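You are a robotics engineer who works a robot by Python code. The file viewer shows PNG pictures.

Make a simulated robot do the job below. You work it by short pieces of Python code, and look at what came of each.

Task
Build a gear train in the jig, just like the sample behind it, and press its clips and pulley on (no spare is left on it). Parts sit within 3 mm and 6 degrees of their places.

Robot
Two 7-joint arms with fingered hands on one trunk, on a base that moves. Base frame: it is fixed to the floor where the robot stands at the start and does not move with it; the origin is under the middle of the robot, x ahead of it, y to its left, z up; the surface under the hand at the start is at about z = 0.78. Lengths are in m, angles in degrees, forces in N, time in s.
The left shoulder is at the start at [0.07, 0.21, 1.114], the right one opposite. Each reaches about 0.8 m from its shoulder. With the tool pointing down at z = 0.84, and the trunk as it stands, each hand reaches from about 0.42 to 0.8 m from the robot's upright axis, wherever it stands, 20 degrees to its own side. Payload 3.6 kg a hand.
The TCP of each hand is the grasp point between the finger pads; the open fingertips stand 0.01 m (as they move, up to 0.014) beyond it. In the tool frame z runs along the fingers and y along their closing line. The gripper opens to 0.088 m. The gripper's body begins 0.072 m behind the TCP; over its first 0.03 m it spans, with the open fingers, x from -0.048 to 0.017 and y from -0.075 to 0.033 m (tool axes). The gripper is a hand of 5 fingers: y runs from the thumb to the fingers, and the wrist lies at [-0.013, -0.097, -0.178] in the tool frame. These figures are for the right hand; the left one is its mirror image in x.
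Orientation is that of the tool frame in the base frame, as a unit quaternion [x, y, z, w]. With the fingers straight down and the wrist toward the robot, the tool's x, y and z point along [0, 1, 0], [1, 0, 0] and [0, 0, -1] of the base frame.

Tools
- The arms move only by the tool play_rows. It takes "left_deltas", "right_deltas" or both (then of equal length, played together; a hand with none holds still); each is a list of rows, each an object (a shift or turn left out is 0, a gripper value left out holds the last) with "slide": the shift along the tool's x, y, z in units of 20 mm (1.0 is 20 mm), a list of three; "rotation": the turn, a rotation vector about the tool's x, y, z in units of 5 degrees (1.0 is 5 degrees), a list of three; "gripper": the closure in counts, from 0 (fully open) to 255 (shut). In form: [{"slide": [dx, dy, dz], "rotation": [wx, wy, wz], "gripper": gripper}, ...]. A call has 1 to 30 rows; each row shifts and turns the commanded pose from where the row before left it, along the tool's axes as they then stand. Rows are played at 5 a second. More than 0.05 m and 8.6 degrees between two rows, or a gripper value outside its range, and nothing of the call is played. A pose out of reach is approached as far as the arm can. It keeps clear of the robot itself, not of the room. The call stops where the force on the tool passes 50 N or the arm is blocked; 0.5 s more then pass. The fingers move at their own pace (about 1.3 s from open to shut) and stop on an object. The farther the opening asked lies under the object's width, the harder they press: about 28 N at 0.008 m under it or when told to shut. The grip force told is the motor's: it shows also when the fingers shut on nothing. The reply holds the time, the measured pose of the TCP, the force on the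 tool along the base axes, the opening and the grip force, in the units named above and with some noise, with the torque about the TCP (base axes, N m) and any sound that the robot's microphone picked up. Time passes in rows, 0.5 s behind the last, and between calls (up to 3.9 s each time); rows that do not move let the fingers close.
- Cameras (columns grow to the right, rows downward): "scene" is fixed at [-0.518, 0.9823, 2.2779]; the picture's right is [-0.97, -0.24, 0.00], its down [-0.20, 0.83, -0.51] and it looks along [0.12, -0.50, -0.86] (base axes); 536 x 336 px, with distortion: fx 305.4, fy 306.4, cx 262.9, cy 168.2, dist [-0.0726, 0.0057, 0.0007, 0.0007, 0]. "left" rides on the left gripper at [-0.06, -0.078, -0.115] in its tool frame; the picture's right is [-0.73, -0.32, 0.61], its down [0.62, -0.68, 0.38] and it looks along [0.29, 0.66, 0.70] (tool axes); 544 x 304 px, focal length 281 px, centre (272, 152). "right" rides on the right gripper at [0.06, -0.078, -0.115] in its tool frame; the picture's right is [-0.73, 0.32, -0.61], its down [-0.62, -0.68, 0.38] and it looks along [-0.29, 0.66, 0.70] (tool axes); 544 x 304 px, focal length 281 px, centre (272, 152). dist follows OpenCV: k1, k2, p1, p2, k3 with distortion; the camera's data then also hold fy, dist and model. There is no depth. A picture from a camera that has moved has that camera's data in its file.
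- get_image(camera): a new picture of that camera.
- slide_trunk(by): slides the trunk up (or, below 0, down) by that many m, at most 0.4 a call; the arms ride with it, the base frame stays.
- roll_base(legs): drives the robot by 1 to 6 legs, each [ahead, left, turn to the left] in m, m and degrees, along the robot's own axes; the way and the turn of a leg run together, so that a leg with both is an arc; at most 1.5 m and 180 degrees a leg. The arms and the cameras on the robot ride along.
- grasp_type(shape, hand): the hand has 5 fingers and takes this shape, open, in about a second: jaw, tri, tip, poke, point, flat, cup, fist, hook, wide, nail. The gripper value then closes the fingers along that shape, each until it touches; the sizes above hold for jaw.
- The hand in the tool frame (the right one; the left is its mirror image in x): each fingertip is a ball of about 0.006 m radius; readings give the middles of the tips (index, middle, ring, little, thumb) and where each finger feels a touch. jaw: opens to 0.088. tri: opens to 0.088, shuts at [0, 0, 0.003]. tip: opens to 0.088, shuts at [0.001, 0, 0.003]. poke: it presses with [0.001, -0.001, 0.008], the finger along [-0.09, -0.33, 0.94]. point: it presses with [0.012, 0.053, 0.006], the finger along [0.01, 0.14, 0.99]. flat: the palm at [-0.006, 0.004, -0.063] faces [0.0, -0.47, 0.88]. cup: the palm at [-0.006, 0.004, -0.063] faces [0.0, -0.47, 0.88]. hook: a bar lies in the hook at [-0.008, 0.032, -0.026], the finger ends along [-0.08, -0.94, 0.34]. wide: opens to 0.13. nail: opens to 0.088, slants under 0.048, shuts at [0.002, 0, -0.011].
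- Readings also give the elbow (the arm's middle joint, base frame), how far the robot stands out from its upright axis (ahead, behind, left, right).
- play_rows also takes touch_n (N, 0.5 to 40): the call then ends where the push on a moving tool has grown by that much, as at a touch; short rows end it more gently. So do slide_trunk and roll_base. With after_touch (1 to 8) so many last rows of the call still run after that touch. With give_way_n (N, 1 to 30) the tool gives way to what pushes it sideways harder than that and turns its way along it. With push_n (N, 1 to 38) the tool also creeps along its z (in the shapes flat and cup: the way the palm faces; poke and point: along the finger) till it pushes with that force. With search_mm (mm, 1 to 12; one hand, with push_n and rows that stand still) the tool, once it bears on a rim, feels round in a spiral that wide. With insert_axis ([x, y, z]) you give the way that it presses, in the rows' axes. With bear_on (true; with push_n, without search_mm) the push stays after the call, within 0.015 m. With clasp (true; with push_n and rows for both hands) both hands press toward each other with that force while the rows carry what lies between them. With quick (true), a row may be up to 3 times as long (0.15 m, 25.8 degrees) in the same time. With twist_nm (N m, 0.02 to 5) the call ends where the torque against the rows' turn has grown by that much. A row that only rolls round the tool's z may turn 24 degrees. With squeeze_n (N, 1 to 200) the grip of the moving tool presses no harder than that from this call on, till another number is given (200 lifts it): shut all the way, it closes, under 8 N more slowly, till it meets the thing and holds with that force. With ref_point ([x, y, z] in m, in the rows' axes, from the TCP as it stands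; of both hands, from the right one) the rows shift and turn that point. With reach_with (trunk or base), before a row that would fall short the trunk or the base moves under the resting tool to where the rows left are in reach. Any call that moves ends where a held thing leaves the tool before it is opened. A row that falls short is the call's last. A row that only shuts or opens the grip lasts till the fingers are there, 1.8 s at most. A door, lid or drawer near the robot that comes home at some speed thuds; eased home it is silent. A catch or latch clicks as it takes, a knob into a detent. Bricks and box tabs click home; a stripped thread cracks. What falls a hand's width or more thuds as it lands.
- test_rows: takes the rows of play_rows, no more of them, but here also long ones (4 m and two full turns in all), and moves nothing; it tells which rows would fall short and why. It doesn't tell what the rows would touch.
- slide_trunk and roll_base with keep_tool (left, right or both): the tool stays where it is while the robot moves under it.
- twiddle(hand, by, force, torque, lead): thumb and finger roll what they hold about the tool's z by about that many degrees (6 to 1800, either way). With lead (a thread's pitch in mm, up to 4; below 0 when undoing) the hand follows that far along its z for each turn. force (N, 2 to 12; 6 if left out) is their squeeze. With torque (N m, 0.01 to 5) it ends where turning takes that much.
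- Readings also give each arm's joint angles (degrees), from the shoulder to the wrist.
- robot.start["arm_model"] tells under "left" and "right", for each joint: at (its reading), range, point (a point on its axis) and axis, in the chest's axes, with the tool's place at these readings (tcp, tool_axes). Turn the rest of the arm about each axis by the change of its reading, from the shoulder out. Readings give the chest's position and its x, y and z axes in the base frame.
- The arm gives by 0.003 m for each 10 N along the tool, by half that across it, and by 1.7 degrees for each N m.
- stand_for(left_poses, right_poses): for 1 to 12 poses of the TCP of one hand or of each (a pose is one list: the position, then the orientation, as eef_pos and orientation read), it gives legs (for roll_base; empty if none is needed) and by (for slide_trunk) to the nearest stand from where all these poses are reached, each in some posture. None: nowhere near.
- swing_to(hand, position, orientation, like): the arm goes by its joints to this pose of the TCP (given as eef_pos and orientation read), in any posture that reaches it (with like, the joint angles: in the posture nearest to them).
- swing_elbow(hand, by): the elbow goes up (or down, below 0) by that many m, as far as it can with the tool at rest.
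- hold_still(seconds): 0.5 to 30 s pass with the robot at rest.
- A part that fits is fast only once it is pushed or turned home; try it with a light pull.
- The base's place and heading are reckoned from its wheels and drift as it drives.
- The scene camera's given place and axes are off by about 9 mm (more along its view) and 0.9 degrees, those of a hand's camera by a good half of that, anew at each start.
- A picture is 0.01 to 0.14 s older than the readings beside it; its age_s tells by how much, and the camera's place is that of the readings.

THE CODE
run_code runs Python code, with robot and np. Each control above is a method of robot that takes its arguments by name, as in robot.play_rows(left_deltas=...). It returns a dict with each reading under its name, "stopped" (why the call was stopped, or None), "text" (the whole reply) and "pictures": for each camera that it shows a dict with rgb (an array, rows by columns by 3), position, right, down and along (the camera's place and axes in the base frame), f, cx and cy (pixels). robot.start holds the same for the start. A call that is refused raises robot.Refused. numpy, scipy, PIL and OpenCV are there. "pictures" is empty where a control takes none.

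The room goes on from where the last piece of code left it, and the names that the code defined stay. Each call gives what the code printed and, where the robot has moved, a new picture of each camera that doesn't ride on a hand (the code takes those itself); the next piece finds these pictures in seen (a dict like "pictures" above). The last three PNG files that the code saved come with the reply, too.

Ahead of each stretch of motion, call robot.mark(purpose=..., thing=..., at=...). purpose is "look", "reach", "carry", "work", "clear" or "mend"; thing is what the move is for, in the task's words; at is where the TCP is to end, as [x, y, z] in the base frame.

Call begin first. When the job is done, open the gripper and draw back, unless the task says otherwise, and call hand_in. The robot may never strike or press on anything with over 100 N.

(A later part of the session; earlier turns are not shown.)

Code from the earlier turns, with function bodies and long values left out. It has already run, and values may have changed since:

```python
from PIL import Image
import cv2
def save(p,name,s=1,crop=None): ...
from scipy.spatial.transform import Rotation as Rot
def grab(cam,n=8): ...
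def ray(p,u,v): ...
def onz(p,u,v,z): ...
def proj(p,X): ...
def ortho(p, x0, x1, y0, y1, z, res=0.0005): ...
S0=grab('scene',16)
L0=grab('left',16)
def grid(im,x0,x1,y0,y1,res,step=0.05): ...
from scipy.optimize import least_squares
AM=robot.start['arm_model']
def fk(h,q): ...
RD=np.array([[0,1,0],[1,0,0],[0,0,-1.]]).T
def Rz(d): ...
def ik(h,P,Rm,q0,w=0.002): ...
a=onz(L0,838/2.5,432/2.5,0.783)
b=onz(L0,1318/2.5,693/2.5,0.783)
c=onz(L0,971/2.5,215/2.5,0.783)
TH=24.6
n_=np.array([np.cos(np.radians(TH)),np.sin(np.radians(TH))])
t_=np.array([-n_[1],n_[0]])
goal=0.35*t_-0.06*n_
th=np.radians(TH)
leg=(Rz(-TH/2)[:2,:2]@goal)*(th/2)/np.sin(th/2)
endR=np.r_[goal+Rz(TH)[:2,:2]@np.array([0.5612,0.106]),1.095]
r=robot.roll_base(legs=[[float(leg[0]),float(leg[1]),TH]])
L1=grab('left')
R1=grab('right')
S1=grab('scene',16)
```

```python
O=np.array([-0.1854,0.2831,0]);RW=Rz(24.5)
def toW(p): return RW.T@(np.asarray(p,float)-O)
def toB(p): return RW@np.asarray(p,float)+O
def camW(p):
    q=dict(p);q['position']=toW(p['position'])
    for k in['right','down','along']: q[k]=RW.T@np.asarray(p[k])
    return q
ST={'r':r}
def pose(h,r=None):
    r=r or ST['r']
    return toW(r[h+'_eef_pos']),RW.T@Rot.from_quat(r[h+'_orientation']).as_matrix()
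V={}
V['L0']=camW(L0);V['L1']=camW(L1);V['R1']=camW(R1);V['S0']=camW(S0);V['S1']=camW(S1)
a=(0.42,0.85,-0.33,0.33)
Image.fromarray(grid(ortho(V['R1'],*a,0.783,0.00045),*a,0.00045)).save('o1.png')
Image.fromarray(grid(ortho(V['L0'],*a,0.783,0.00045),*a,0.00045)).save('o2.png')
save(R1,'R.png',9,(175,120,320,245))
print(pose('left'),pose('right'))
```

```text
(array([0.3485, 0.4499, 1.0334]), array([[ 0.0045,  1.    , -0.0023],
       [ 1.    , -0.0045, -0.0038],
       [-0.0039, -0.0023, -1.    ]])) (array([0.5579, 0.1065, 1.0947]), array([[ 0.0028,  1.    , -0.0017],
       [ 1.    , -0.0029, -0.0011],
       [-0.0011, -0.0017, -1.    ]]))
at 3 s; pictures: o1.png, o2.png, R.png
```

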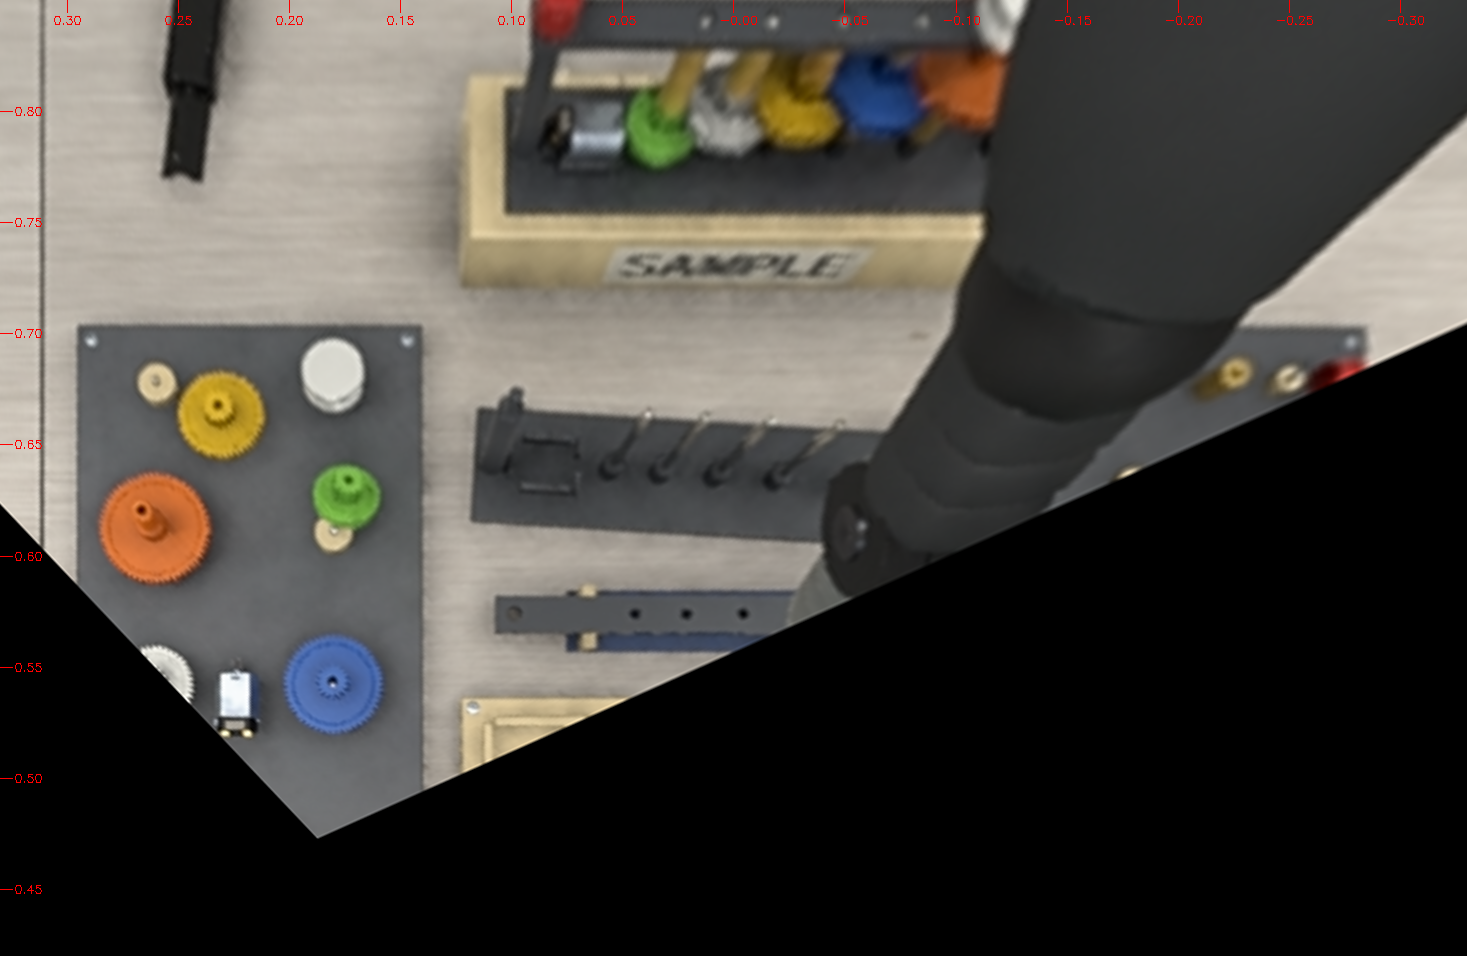

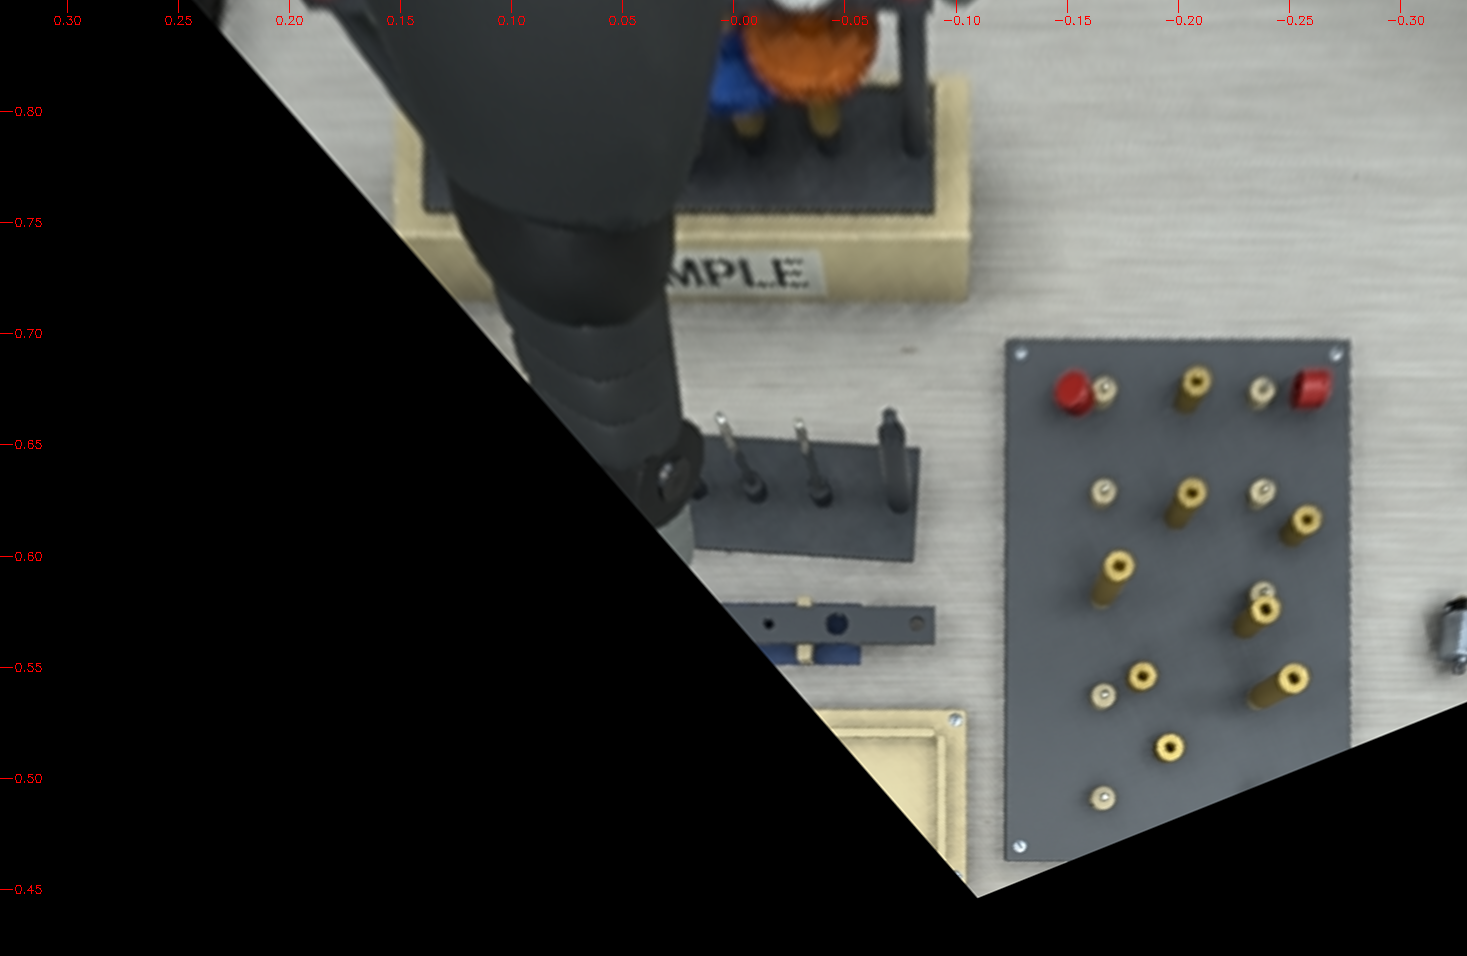

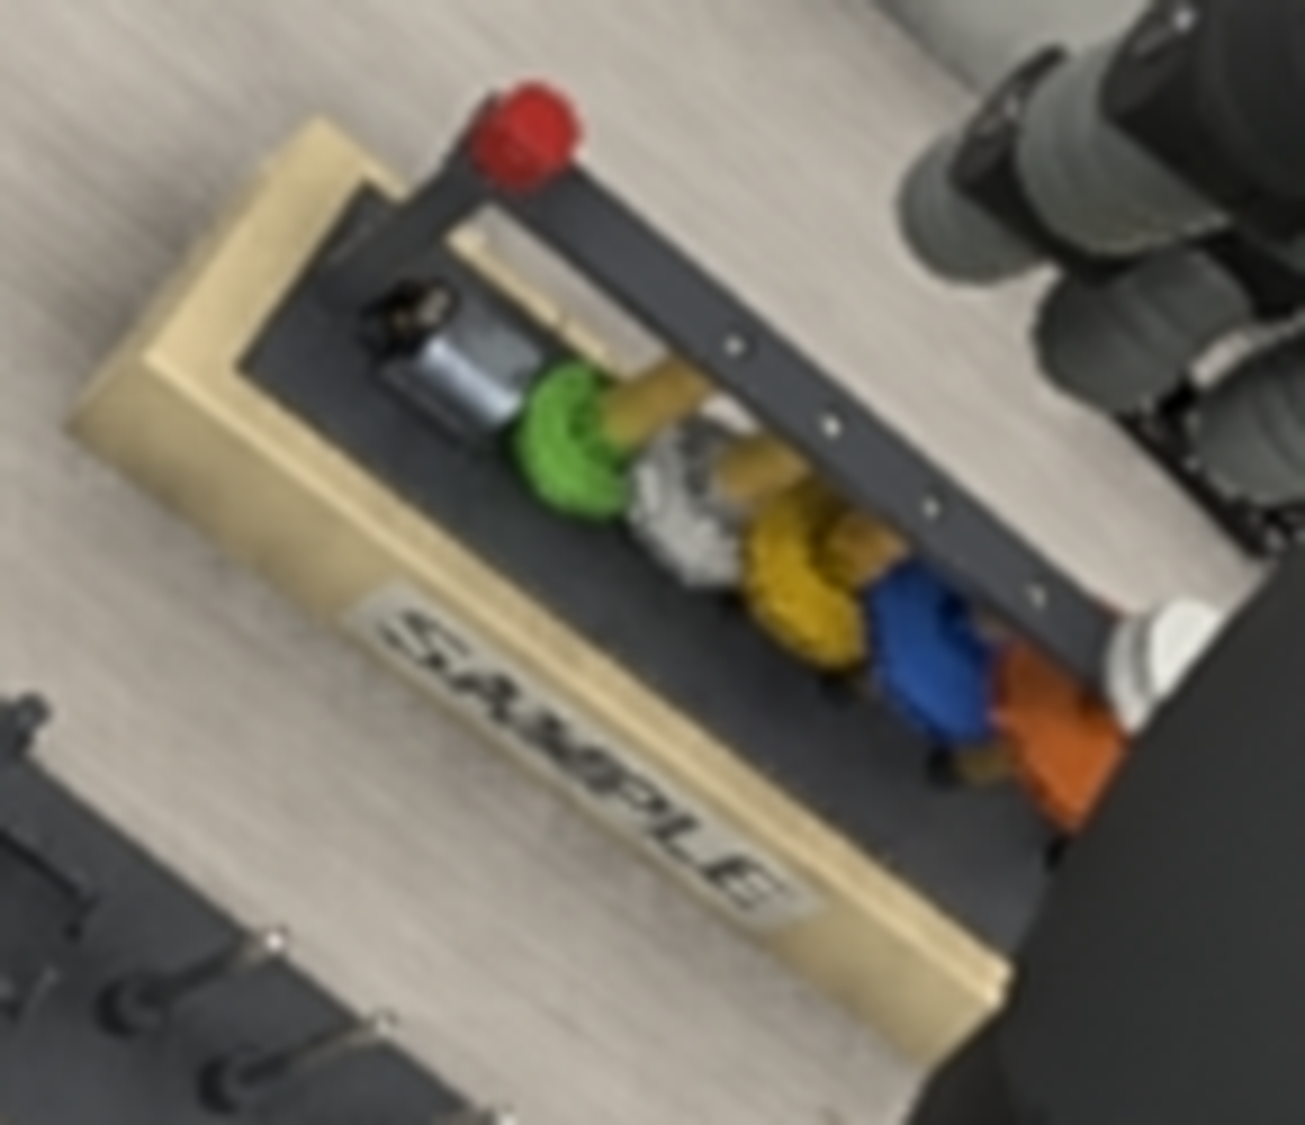

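```python
def mark(purpose,thing,atW):
    robot.mark(purpose=purpose,thing=thing,at=[float(x) for x in toB(atW)])
mark('reach','base plate',(0.63,-0.08,0.84))
r=robot.grasp_type(shape='tip',hand='right');ST['r']=r
mark('reach','base plate',(0.64,0.108,0.84))
r=robot.grasp_type(shape='tip',hand='left');ST['r']=r
print(r['text'])
V['L1t']=camW(grab('left'));V['R1t']=camW(grab('right'))
save(V['L1t'],'L.png',2);save(V['R1t'],'R.png',2)
```

```text
t: 4.9
left_eef_pos: [-0.0553, 0.8373, 1.0333]
left_orientation: [0.543, 0.84, -0.002, 0.001]
left_contact_force: [0.0, -0.2, -0.3]
left_wrist_torque: [-0.02, 0.0, 0.06]
left_width: 0.0868
left_grasp_force: 0.1
left_shape: tip
left_fingertips: [[-0.0008, 0.0493, 0.0018], [0.0083, -0.0033, -0.0346], [0.0208, -0.0057, -0.0417], [0.0317, -0.0073, -0.0466], [-0.0001, -0.0504, 0.0014]]
left_joint angles: [-63.4, 69.1, 91.3, 126.2, 88.1, -81.0, 15.4]
left_elbow: [-0.403, 0.7442, 1.0782]
right_eef_pos: [0.2777, 0.6117, 1.0948]
right_orientation: [0.542, 0.84, -0.001, 0.0]
right_contact_force: [-0.6, -0.5, 0.6]
right_wrist_torque: [-0.02, 0.0, 0.0]
right_width: 0.0882
right_grasp_force: 0.1
right_shape: tip
right_fingertips: [[0.0004, 0.0487, 0.0027], [-0.0078, -0.0029, -0.0392], [-0.0214, -0.0064, -0.0463], [-0.0295, -0.007, -0.0507], [0.0011, -0.0497, 0.0008]]
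right_joint angles: [116.6, -1.2, -96.4, 71.2, -97.9, 80.9, -106.5]
right_elbow: [0.1981, 0.2687, 1.2499]
trunk travel left (down, up): [-0.65, 0.29]
robot x, y, heading: [-0.1854, 0.2831, 24.3]
stands out: [0.618, 0.267, 0.567, 0.267]
chest position: [-0.1884, 0.2854, 1.1143]
chest axes: [[0.9112, 0.4119, -0.002], [-0.4119, 0.9112, -0.002], [0.001, 0.0026, 1.0]]
at 5 s; pictures: scene, L.png, R.png
```

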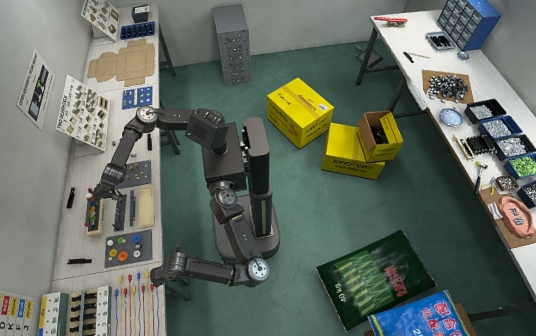

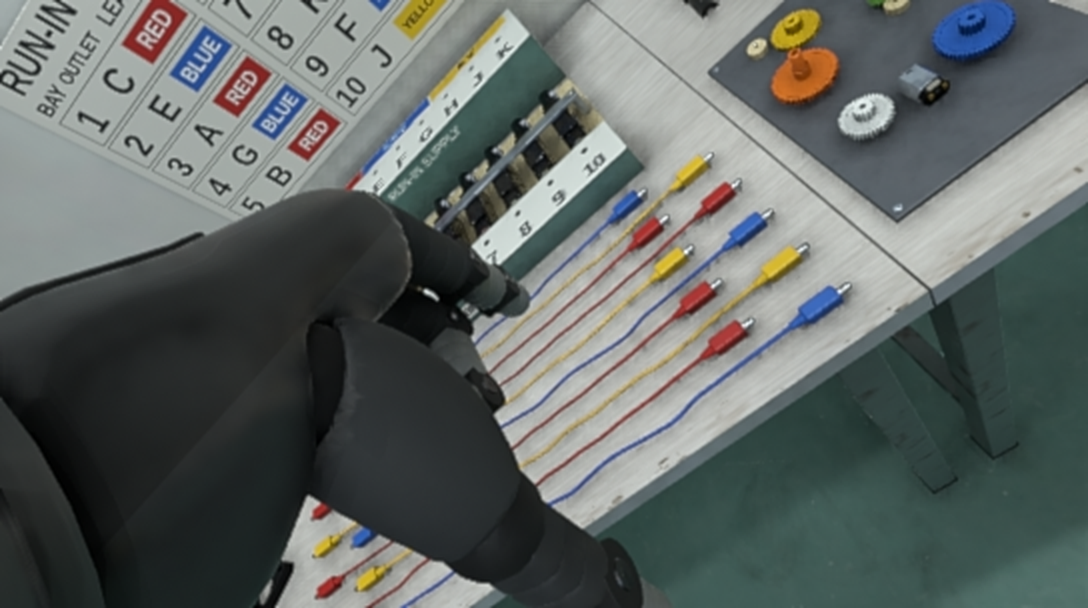

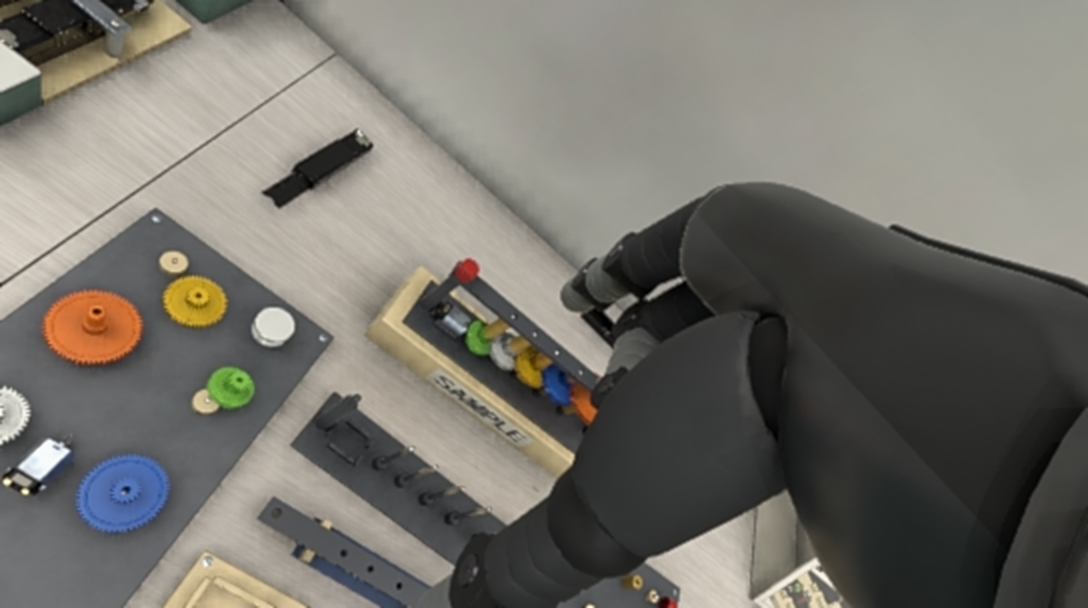

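```python
from scipy.spatial.transform import Slerp
def ori(yaw=0,pitch=0,roll=0):
    # yaw about z (left +), pitch: fingers swing forward (+), roll about the forward axis
    return Rz(yaw)@Rot.from_euler('x',roll,degrees=True).as_matrix()@Rot.from_euler('y',-pitch,degrees=True).as_matrix()@RD
def dense(P0,R0,wps,rad=0.03):
    Ps=[np.asarray(P0,float)]+[np.asarray(w[0],float) for w in wps];Rs=[R0]+[w[1] for w in wps]
    seg=[max(np.linalg.norm(Ps[i+1]-Ps[i]),np.linalg.norm(Rot.from_matrix(Rs[i].T@Rs[i+1]).as_rotvec())*0.3,1e-5) for i in range(len(wps))]
    s=np.r_[0,np.cumsum(seg)];ss=np.linspace(0,s[-1],600)
    Q=Rot.from_matrix(np.array(Rs)).as_quat()
    for i in range(1,len(Q)):
        if Q[i]@Q[i-1]<0:Q[i]*=-1
    X=np.c_[np.array(Ps),Q]
    D=np.stack([np.interp(ss,s,X[:,k]) for k in range(7)],1)
    for i in range(1,len(s)-1):
        r_=min(rad,seg[i-1]*0.45,seg[i]*0.45)
        a=np.array([np.interp(s[i]-r_,s,X[:,k]) for k in range(7)]);b=np.array([np.interp(s[i]+r_,s,X[:,k]) for k in range(7)])
        m=np.abs(ss-s[i])<r_;u=((ss[m]-s[i]+r_)/(2*r_))[:,None]
        D[m]=(1-u)**2*a+2*u*(1-u)*X[i]+u**2*b
    return ss,D
def nrows(ss,v): return max(2,int(np.ceil(ss[-1]/(v*0.2)*1.33+0.5)))
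def mkrows(P0,R0,ss,D,n,g=None,gat=0):
    tt=np.linspace(0,1,401);vel=np.clip(np.minimum(tt,1-tt)/0.25,0.0,1);c=np.r_[0,np.cumsum((vel[1:]+vel[:-1])/2)];c/=c[-1]
    sk=np.interp(np.arange(1,n+1)/n,tt,c)*ss[-1]
    rows=[];P,R=np.asarray(P0,float),R0
    for j,s in enumerate(sk):
        x=np.array([np.interp(s,ss,D[:,k]) for k in range(7)]);Rn=Rot.from_quat(x[3:]).as_matrix()
        row={'slide':(R.T@(x[:3]-P)/0.02).tolist(),'rotation':(np.degrees(Rot.from_matrix(R.T@Rn).as_rotvec())/5).tolist()}
        if g is not None and j>=min(n-1,int(gat*n)): row['gripper']=float(g)
        rows.append(row);P,R=x[:3],Rn
    return rows
def cnt(w): return float(np.clip(255*(1-w/0.088),0,255))
LOG=[]
def show(r,hands=('left','right')):
    for h in hands:
        P,R=pose(h,r);e=Rot.from_matrix(R@RD.T).as_euler('ZXY',degrees=True)
        print(h,'P',np.round(P,4),'yaw/roll/pitch',np.round(e*[1,1,-1],1),'F',np.round(RW.T@r[h+'_contact_force'],1),'w',r[h+'_width'],'gf',r[h+'_grasp_force'],'q',np.round(r[h+'_joint angles']))
    extra=[l for l in r['text'].split('\n') if not l.startswith(('left_','right_','t:','trunk','robot x','stands','chest'))]
    print('t',r['t'],'stopped',r['stopped'],extra)
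def plan(left=None,right=None,v=0.16,gl=None,gr=None,gat=0,rad=0.03,start=None,n=None):
    d={}
    for h,w in(('left',left),('right',right)):
        if w is None: continue
        P0,R0=(start or {}).get(h) or pose(h);d[h]=(P0,R0)+dense(P0,R0,w,rad)
    n=n or max(nrows(x[2],v) for x in d.values())
    return {h+'_deltas':mkrows(*x,n,gl if h=='left' else gr,gat) for h,x in d.items()}
def play(kw,quiet=False,**opt):
    r=robot.play_rows(**kw,**opt);ST['r']=r;LOG.append(r['text'])
    if not quiet: show(r,[k.split('_')[0] for k in kw])
    return r
CAM={'right':(np.array([0.06,-0.078,-0.115]),),'left':(np.array([-0.06,-0.078,-0.115]),)}
def camrel(h,p,P,R): return R.T@(p['position']-P),R.T@np.stack([p['right'],p['down'],p['along']],1)
for h,k in(('left','L1t'),('right','R1t')):
    CAM[h]=camrel(h,V[k],*pose(h));print(CAM[h])
def fakecam(h,P,R):
    c,M=CAM[h];M=R@M
    return dict(position=np.asarray(P)+R@c,right=M[:,0],down=M[:,1],along=M[:,2],f=280.9,cx=272,cy=152)
PRl=np.array([0.675,-0.10,0.905]);RRl=ori(8,38,0)
fc=fakecam('right',PRl,RRl);print(fc['position'])
im=V['R1t']['rgb'].astype(np.uint8).copy()
for y in [0.1,0.047,0.025,0,-0.025,-0.055,-0.09]:
    a,b=proj(fc,[[0.755,y,0.815],[0.755,y,0.88]]);cv2.line(im,tuple(int(x) for x in a),tuple(int(x) for x in b),(255,0,0),1)
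Image.fromarray(im).resize((1088,608)).save('R.png')
PLl=np.array([0.47,0.29,0.95]);RLl=ori(-10)
kw=plan(left=[(PLl,RLl)],right=[(np.array([0.62,-0.03,1.0]),ori(4,20)),(PRl,RRl)],gl=cnt(0.034),gr=cnt(0.034))
print(len(kw['left_deltas']));print(robot.test_rows(**kw)['text'])
```

```text
(array([-0.0609, -0.0787, -0.1132]), array([[-0.7253,  0.6228,  0.2934],
       [-0.3206, -0.6826,  0.6566],
       [ 0.6092,  0.3823,  0.6949]]))
(array([ 0.0588, -0.0777, -0.1158]), array([[-0.7255, -0.6241, -0.2902],
       [ 0.3236, -0.6813,  0.6565],
       [-0.6075,  0.3824,  0.6962]]))
[ 0.5356 -0.0603  0.9484]
14
right hand would fall short: row 11, 12, 13, 14 (row 11: joint 5 at its end (1 is at the shoulder); short by 0.006 m and 1.0 degrees; another posture of the arm reaches the last pose; with reach_with the robot looks for a place from which the rows are in reach)
left fingertips at the last pose, as now bent (base frame): [[0.169, 0.751, 0.948], [0.117, 0.747, 0.985], [0.111, 0.759, 0.992], [0.106, 0.767, 0.998], [0.073, 0.727, 0.949]]
right fingertips at the last pose, as now bent (base frame): [[0.503, 0.492, 0.935], [0.451, 0.45, 0.935], [0.453, 0.435, 0.939], [0.454, 0.426, 0.942], [0.437, 0.45, 0.874]]
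at 5 s; pictures: scene, R.png
```

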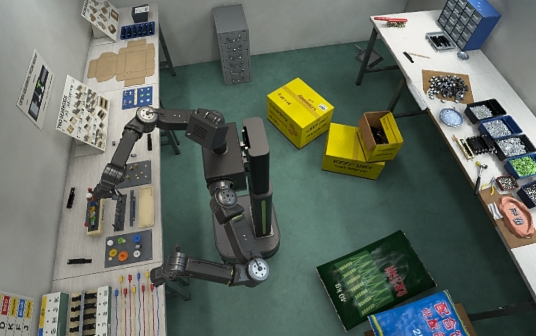

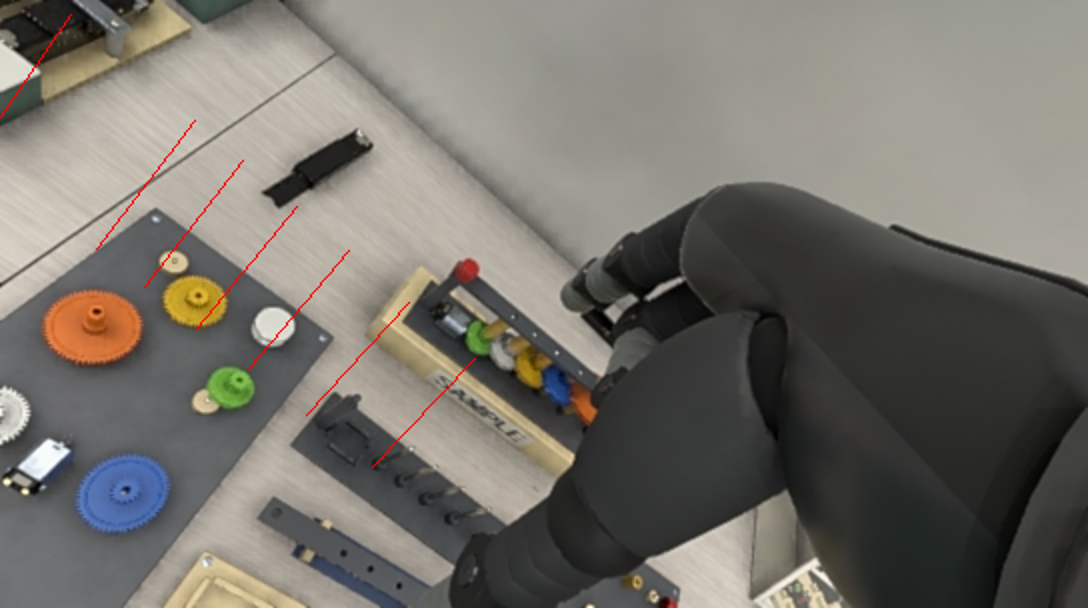

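```python
def chestW(r=None):
    r=r or ST['r'];return toW(r['chest position']),RW.T@np.array(r['chest axes']).T
def ikW(h,P,Rm,q0=None,dz=0):
    c,Rc=chestW();c=c+[0,0,dz]
    q0=np.array(ST['r'][h+'_joint angles']) if q0 is None else q0
    return ik(h,Rc.T@(np.asarray(P)-c),Rc.T@Rm,q0)
q0=np.array([70,35,-90,90,-130,55,-120.])
for P,o in [((0.675,-0.10,0.905),(8,38,0)),((0.675,-0.10,0.905),(20,38,0)),((0.675,-0.10,0.905),(30,38,0)),((0.675,-0.10,0.905),(20,38,10)),((0.63,-0.08,0.84),(15,0,0)),((0.49,-0.08,0.84),(15,0,0)),((0.49,0.05,0.86),(15,0,0)),((0.49,0.05,0.86),(0,0,0)),((0.52,-0.2,0.79),(0,0,0)),((0.68,-0.26,0.79),(0,0,0)),((0.68,-0.26,0.79),(0,0,45)),((0.68,-0.26,0.79),(0,0,-45)),((0.49,-0.08,0.87),(0,0,45)),((0.49,-0.08,0.87),(0,0,-45)),((0.49,0.1,0.87),(0,0,45)),((0.49,0.1,0.87),(0,0,-45))]:
    q,e,er,mg=ikW('right',P,ori(*o),q0);print(P,o,np.round(q),round(e,4),round(er,1),round(mg))
for o in [(15,38,0),(20,38,0),(25,38,0),(20,38,10),(15,36,15)]:
    kw=plan(right=[(np.array([0.62,-0.03,1.0]),ori(10,20)),(PRl,ori(*o))],gr=cnt(0.034))
    print(o,robot.test_rows(**kw)['text'].split('\n')[0])
```

```text
(0.675, -0.1, 0.905) (8, 38, 0) [ 113.   13. -147.   92. -164.   48.  -46.] 0.0022 8.1 0
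(0.675, -0.1, 0.905) (20, 38, 0) [  43.   28.  -43.   92. -164.   36. -148.] 0.0 0.0 0
(0.675, -0.1, 0.905) (30, 38, 0) [  58.   39.  -66.   87. -151.   21. -142.] 0.0 0.0 13
(0.675, -0.1, 0.905) (20, 38, 10) [  46.   33.  -49.   90. -160.   31. -135.] 0.0 0.0 4
(0.63, -0.08, 0.84) (15, 0, 0) [  89.   27. -107.   81. -119.   47. -125.] 0.0 0.0 34
(0.49, -0.08, 0.84) (15, 0, 0) [  93.   39. -112.  118. -137.   60.  -99.] 0.0 0.0 21
(0.49, 0.05, 0.86) (15, 0, 0) [ 103.   11. -118.  105. -126.   59.  -84.] 0.0 0.0 22
(0.49, 0.05, 0.86) (0, 0, 0) [ 109.    4. -124.  103. -119.   63.  -68.] 0.0 0.0 18
(0.52, -0.2, 0.79) (0, 0, 0) [  78.   53. -103.  111. -144.   58. -102.] 0.0 0.0 20
(0.68, -0.26, 0.79) (0, 0, 0) [  81.   36. -103.   62. -114.   39. -138.] 0.0 0.0 34
(0.68, -0.26, 0.79) (0, 0, 45) [  50.   35.  -44.   51.  -90.   43. -172.] 0.0041 7.7 0
(0.68, -0.26, 0.79) (0, 0, -45) [  86.   15. -127.   56. -135.   64. -125.] 0.0 0.0 17
(0.49, -0.08, 0.87) (0, 0, 45) [  42.   54.  -58.  120. -134.   41. -100.] 0.0 0.0 24
(0.49, -0.08, 0.87) (0, 0, -45) [ 120.  -13. -143.  101. -100.   76.  -88.] 0.0 0.0 4
(0.49, 0.1, 0.87) (0, 0, 45) [  61.   26.  -82.  110. -155.   52.  -71.] 0.0 0.0 9
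(0.49, 0.1, 0.87) (0, 0, -45) [ 108.  -23. -127.   75. -100.   81. -100.] 0.0061 12.7 0
(15, 38, 0) right hand would fall short: row 11, 12, 13 (row 11: joint 5 at its end (1 is at the shoulder); short by 0.01 m and 2.0 degrees; another posture of the arm reaches the last pose; with reach_with the robot looks for a place from which the rows are in reach)
(20, 38, 0) every row is in reach
(25, 38, 0) every row is in reach
(20, 38, 10) every row is in reach
(15, 36, 15) every row is in reach
at 5 s; pictures: scene
```

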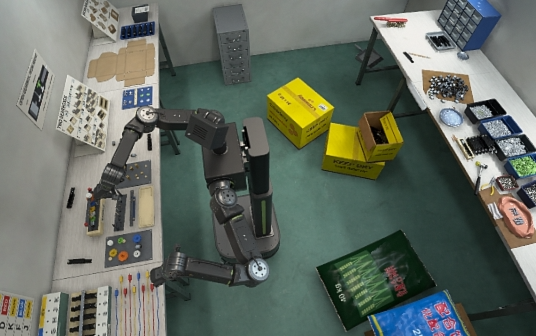

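```python
PLl=np.array([0.675,0.085,0.905]);RLl=ori(-8,38)
fc=fakecam('left',PLl,RLl);print(fc['position'],proj(fc,[[0.755,0.1,0.815],[0.755,0.1,0.89],[0.755,-0.09,0.815],[0.755,-0.09,0.89],[0.755,0.047,0.815]]))
kw=plan(left=[(np.array([0.56,0.20,0.97]),ori(-8,20)),(PLl,RLl)],right=[(np.array([0.59,-0.08,1.01]),ori(10)),(np.array([0.61,-0.10,0.94]),ori(15))],gl=cnt(0.036),gr=cnt(0.036),v=0.2,rad=0.08)
t=robot.test_rows(**kw)['text'];print(len(kw['left_deltas']),t.split('\n')[0])
if t.startswith('every'):
    mark('look','sample',PLl)
    r=play(kw)
    V['L2']=camW(grab('left',12));V['R2']=camW(grab('right',12))
    save(V['L2'],'L.png',2.6);save(V['R2'],'R.png',2.6)
    print(r['left_fingertips'],r['right_fingertips'])
```

```text
[0.5361 0.0431 0.9458] [[331.4709 251.1062]
 [272.4183 189.8801]
 [525.614   98.9389]
 [468.0731  20.3424]
 [380.568  212.6244]]
18 left hand would fall short: row 15, 16, 17, 18 (row 15: joint 1, 2 at its end (1 is at the shoulder); short by 0.031 m and 3.0 degrees; another posture of the arm reaches the last pose; with reach_with the robot looks for a place from which the rows are in reach)
at 5 s; pictures: scene
```

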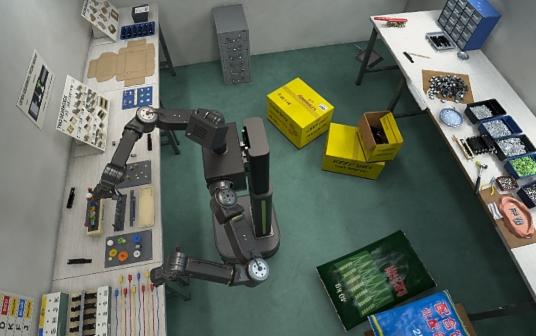

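```python
def fkW(h,q):
    c,Rc=chestW();p,R,pts=fk(h,q);return Rc@p+c,Rc@R,[Rc@x+c for x in pts]
qa=np.array(ST['r']['left_joint angles'])
for P,o in [((0.53,0.24,0.97),(-10,10)),((0.56,0.20,0.97),(-8,20))]:
    qb,e,er,mg=ikW('left',P,ori(*o),np.array([60,50,-80,100,50,-50,40.]));print(np.round(qb),e,er,mg)
    for s in np.linspace(0,1,9):
        p,R,pts=fkW('left',qa+(qb-qa)*s);print(np.round(p,3),np.round(R[:,2],2),np.round(pts[3],2),np.round(pts[5],2))
print(np.round(ikW('left',PLl,RLl,qb)[0]))
```

```text
[ 93.  69. -91. 121.  57. -58.  52.] 2.036451082585007e-06 0.003371796278389176 22.8762743805531
[0.346 0.446 1.035] [-0. -0. -1.] [-0.01  0.51  1.08] [0.25 0.46 1.21]
[0.375 0.422 1.007] [ 0.03 -0.12 -0.99] [0.02 0.51 1.05] [0.27 0.46 1.18]
[0.408 0.387 0.987] [ 0.05 -0.21 -0.98] [0.05 0.51 1.02] [0.3  0.44 1.15]
[0.441 0.343 0.977] [ 0.06 -0.27 -0.96] [0.09 0.5  1.01] [0.33 0.41 1.14]
[0.468 0.299 0.973] [ 0.07 -0.29 -0.96] [0.12 0.5  1.02] [0.36 0.37 1.13]
[0.489 0.261 0.972] [ 0.08 -0.26 -0.96] [0.16 0.49 1.03] [0.38 0.33 1.13]
[0.505 0.235 0.971] [ 0.1  -0.21 -0.97] [0.18 0.49 1.05] [0.4  0.3  1.13]
[0.518 0.227 0.97 ] [ 0.13 -0.13 -0.98] [0.2  0.49 1.09] [0.4  0.28 1.13]
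[0.53 0.24 0.97] [ 0.17 -0.03 -0.98] [0.21 0.49 1.12] [0.41 0.27 1.13]
[ 87.  62. -89. 121.  38. -58.  67.] 2.3002739149105425e-06 0.0037340158289273125 23.060489516922843
[0.346 0.446 1.035] [-0. -0. -1.] [-0.01  0.51  1.08] [0.25 0.46 1.21]
[0.375 0.431 1.003] [ 0.04 -0.11 -0.99] [0.01 0.51 1.04] [0.27 0.46 1.17]
[0.41  0.401 0.978] [ 0.07 -0.21 -0.98] [0.04 0.5  1.02] [0.3  0.44 1.14]
[0.448 0.359 0.963] [ 0.1  -0.27 -0.96] [0.08 0.5  1.  ] [0.33 0.41 1.12]
[0.482 0.309 0.958] [ 0.13 -0.29 -0.95] [0.12 0.49 1.  ] [0.36 0.37 1.11]
[0.509 0.261 0.959] [ 0.16 -0.28 -0.95] [0.16 0.48 1.01] [0.39 0.32 1.11]
[0.53  0.222 0.962] [ 0.21 -0.23 -0.95] [0.2  0.48 1.03] [0.4  0.28 1.11]
[0.546 0.2   0.966] [ 0.27 -0.15 -0.95] [0.22 0.47 1.07] [0.41 0.25 1.11]
[0.56 0.2  0.97] [ 0.34 -0.05 -0.94] [0.24 0.47 1.11] [0.41 0.23 1.1 ]
[ 44.  24. -48.  93.  -5. -50.  52.]
at 5 s; pictures: none, as the robot has not moved
```

```python
def quatB(R): return Rot.from_matrix(RW@R).as_quat().tolist()
P=np.array([0.52,0.25,0.97]);Rm=ori(-10,8)
qb=ikW('left',P,Rm,np.array([60,50,-80,100,50,-50,40.]))[0]
mark('look','sample',PLl)
r=robot.swing_to(hand='left',position=toB(P).tolist(),orientation=quatB(Rm),like=[70,70,-70,120,55,-55,35]);ST['r']=r;show(r)
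V['L2']=camW(grab('left',10));save(V['L2'],'L0.png',2.6)
kw=plan(left=[(PLl+[-0.04,0.03,0.03],ori(-8,30)),(PLl,RLl)],right=[(np.array([0.59,-0.07,1.02]),ori(10)),(np.array([0.61,-0.10,0.94]),ori(15))],gl=cnt(0.036),gr=cnt(0.036),v=0.2,rad=0.08)
t=robot.test_rows(**kw)['text'];print(len(kw['left_deltas']),t.split('\n')[0])
if t.startswith('every'):
    r=play(kw)
    V['L3']=camW(grab('left',12));V['R3']=camW(grab('right',12))
    save(V['L3'],'L.png',2.6);save(V['R3'],'R.png',2.6)
    print(r['left_fingertips'],r['right_fingertips'])
```

```text
left P [0.5195 0.2516 0.9691] yaw/roll/pitch [-9.9 -0.3  8.1] F [ 0.4 -0.2  0.6] w 0.0868 gf 0.0 q [ 72.  69. -65. 122.  58. -67.  45.]
right P [0.5577 0.107  1.0948] yaw/roll/pitch [-0.2 -0.1 -0.1] F [ 0.2 -0.1  0. ] w 0.0882 gf 0.0 q [ 117.   -1.  -96.   71.  -98.   81. -106.]
t 9.6 stopped None []
10 every row is in reach
left P [0.6745 0.082  0.9058] yaw/roll/pitch [-8.2  0.3 37.9] F [ 0.2 -1.1  0.6] w 0.0352 gf 0.0 q [ 58.  32. -69.  94.  -3. -52.  72.]
right P [ 0.6082 -0.0993  0.9424] yaw/roll/pitch [14.8  0.2 -0.2] F [-0.3 -0.3  0.6] w 0.0364 gf 0.1 q [ 108.   32. -115.   92. -105.   49. -126.]
t 12.9 stopped None ["left joints allow a turn about the tool's z of: [340.0, -70.0]", "right joints allow a turn about the tool's z of: [90.0, -20.0]"]
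[[-0.0003, 0.024, 0.0033], [0.0073, -0.0036, -0.0406], [0.0207, -0.0063, -0.046], [0.0307, -0.0065, -0.0521], [0.0, -0.0255, 0.0022]] [[0.0006, 0.024, 0.0037], [-0.0078, -0.0029, -0.0392], [-0.0214, -0.0064, -0.0463], [-0.031, -0.0069, -0.0515], [0.0008, -0.0246, 0.0015]]
at 13 s; pictures: scene, L0.png, L.png, R.png
```

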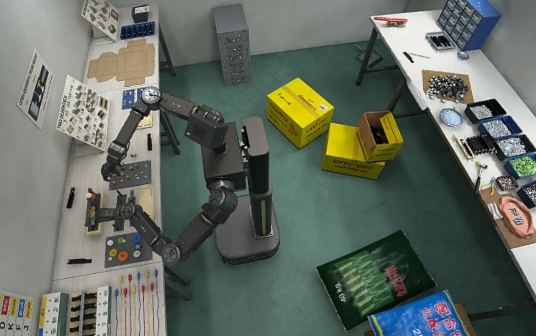

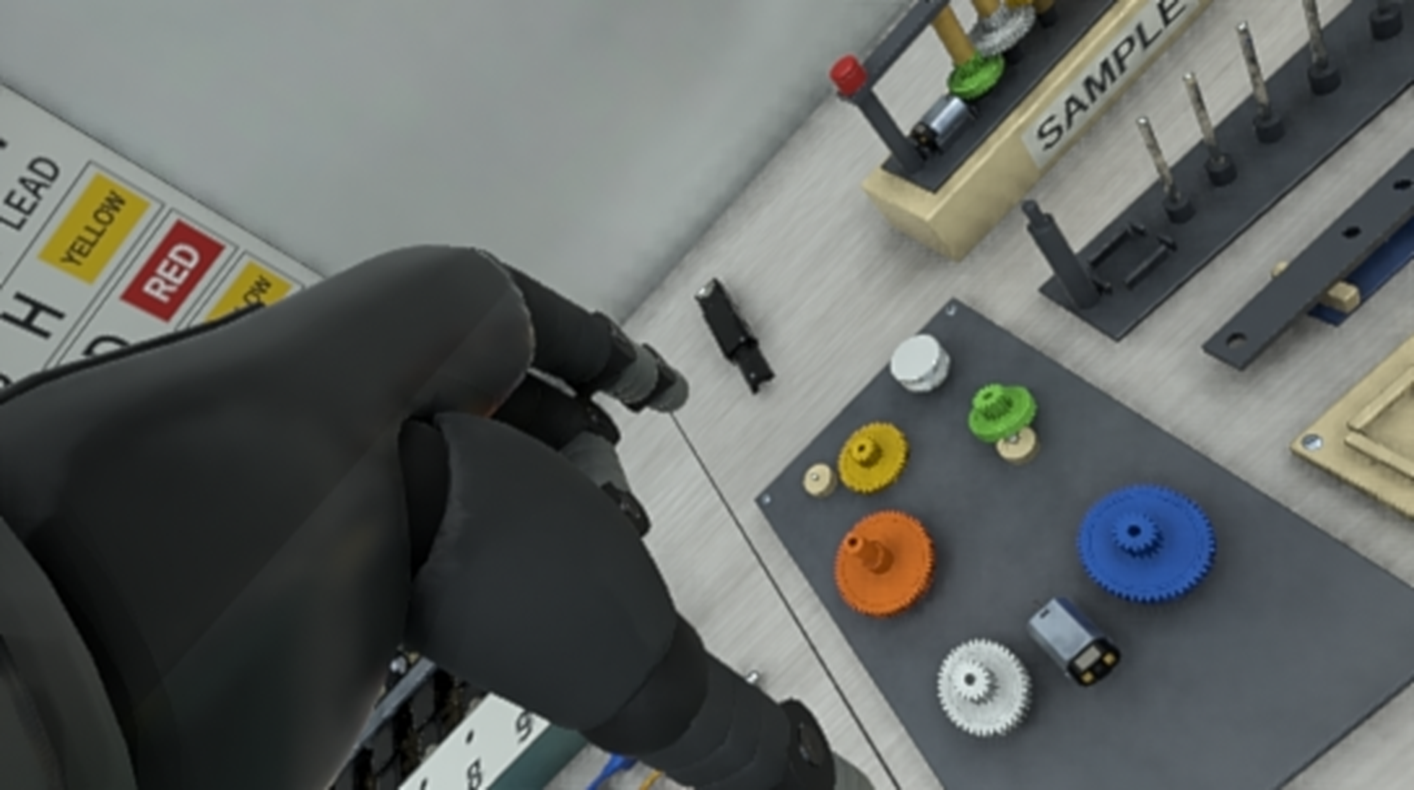

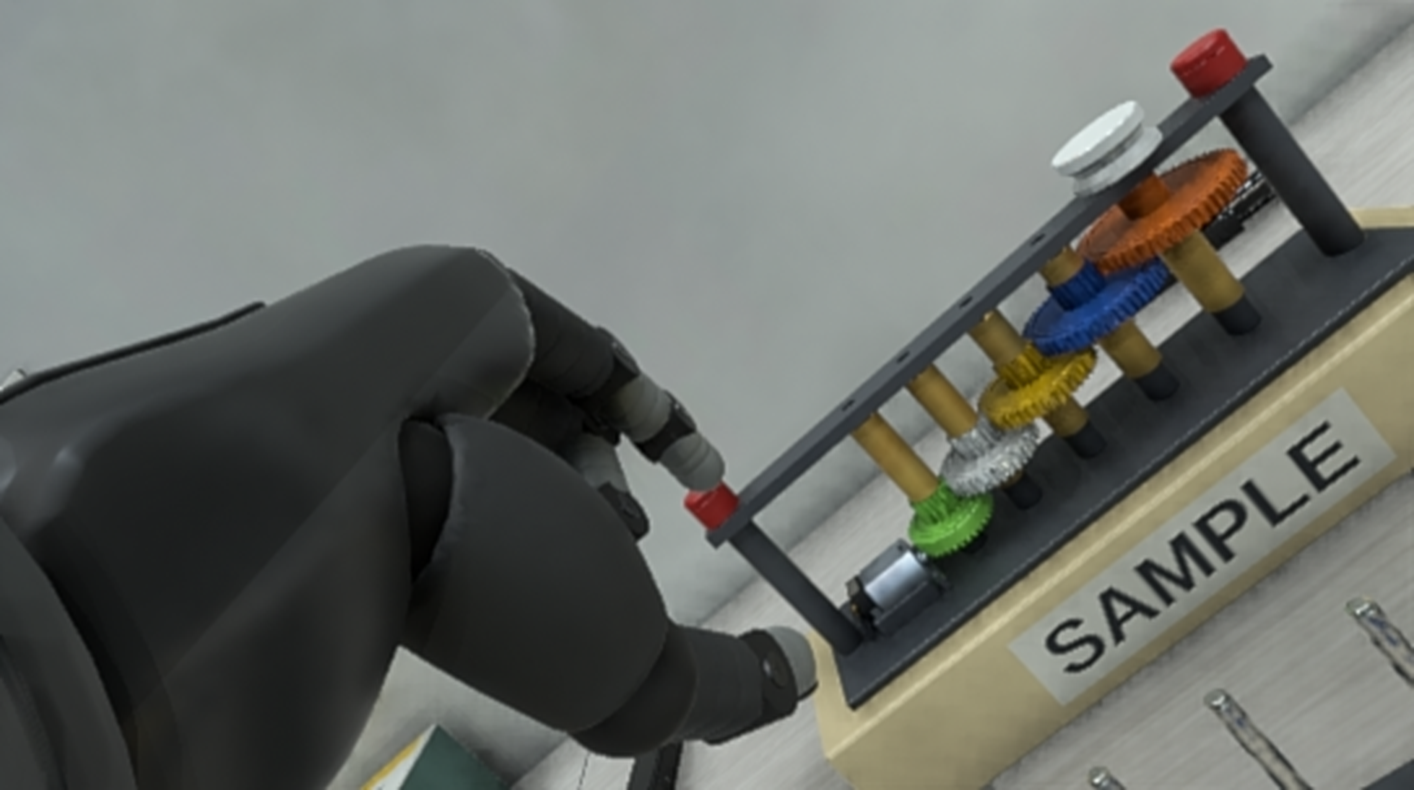

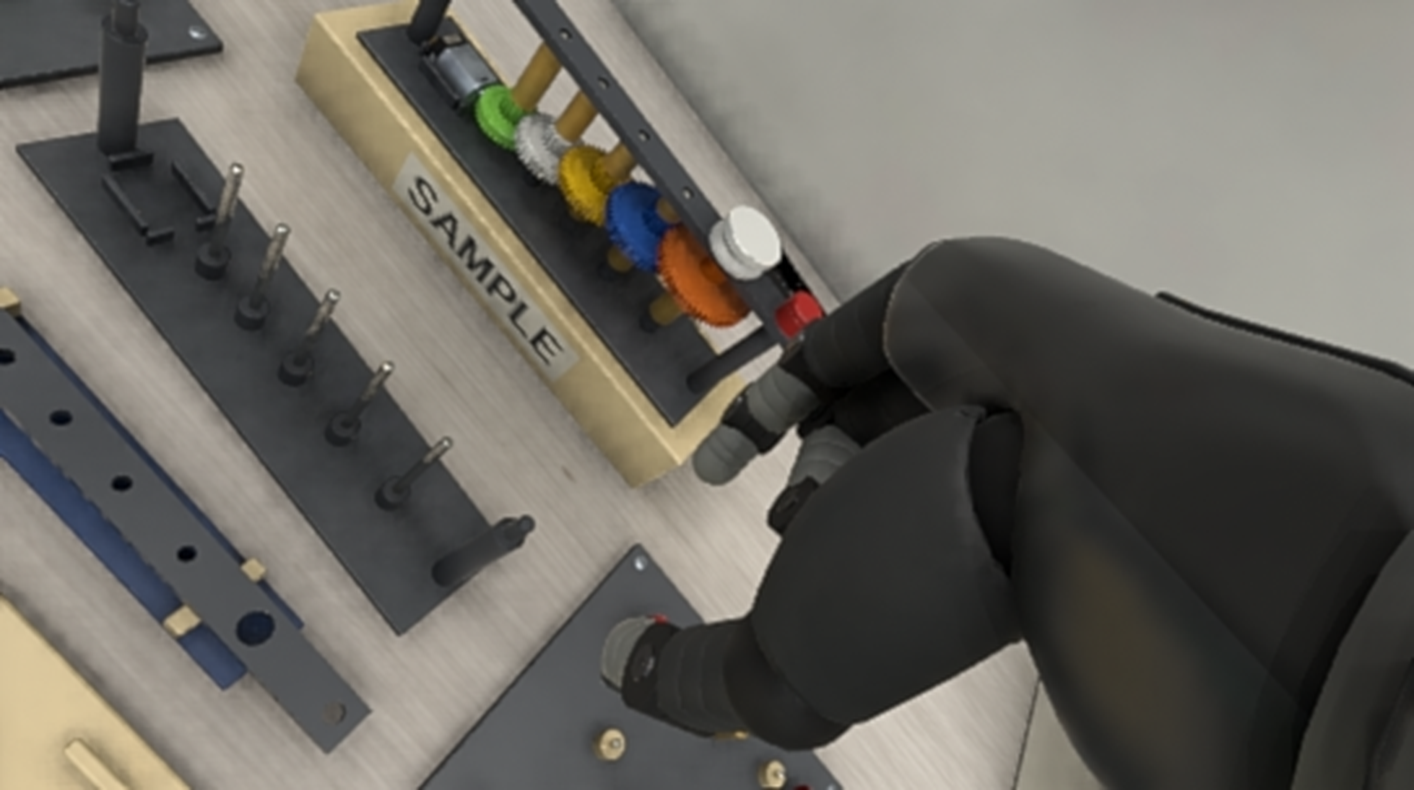

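```python
for h,k in(('left','L3'),('right','R3')):
    print(camrel(h,V[k],*pose(h)))
ps=[robot.get_image(camera='left')['pictures']['left'] for i in range(5)]
for p in ps: print(p['position'],p['along'],p['age_s'])
print(np.std([np.asarray(p['rgb'],float) for p in ps],0).mean())
def plane_view(p,o,ex,ey,w,h,res):
    # o = top-left corner; ex to the right; ey downward
    U,Vv=np.meshgrid(np.arange(0,w,res),np.arange(0,h,res))
    X=np.asarray(o)+U[...,None]*np.asarray(ex)+Vv[...,None]*np.asarray(ey)
    uv=proj(p,X).astype(np.float32)
    return cv2.remap(np.asarray(p['rgb'],np.float32),uv[...,0],uv[...,1],cv2.INTER_LANCZOS4).clip(0,255)
def gam(im,g=0.7): return (255*(np.asarray(im,float).clip(0,255)/255)**g).astype(np.uint8)
im=plane_view(V['L3'],[0.755,0.125,0.91],[0,-1,0],[0,0,-1],0.24,0.115,0.00016)
Image.fromarray(gam(im)).save('o1.png')
```

```text
(array([-0.0583, -0.0803, -0.1149]), array([[-0.7268,  0.6223,  0.2908],
       [-0.3217, -0.6825,  0.6564],
       [ 0.6068,  0.3835,  0.6962]]))
(array([ 0.0591, -0.0775, -0.1155]), array([[-0.7244, -0.6255, -0.2898],
       [ 0.3229, -0.6793,  0.659 ],
       [-0.6091,  0.3838,  0.6941]]))
[0.2822 0.5438 0.9469] [ 0.8262  0.5445 -0.1449] 0.039
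[0.2822 0.5438 0.9469] [ 0.8262  0.5445 -0.1449] 0.039
[0.2822 0.5438 0.9469] [ 0.8262  0.5445 -0.1449] 0.039
[0.2822 0.5438 0.9469] [ 0.8262  0.5445 -0.1449] 0.039
[0.2822 0.5438 0.9469] [ 0.8262  0.5445 -0.1449] 0.039
3.186283843719621
at 13 s; pictures: o1.png
```

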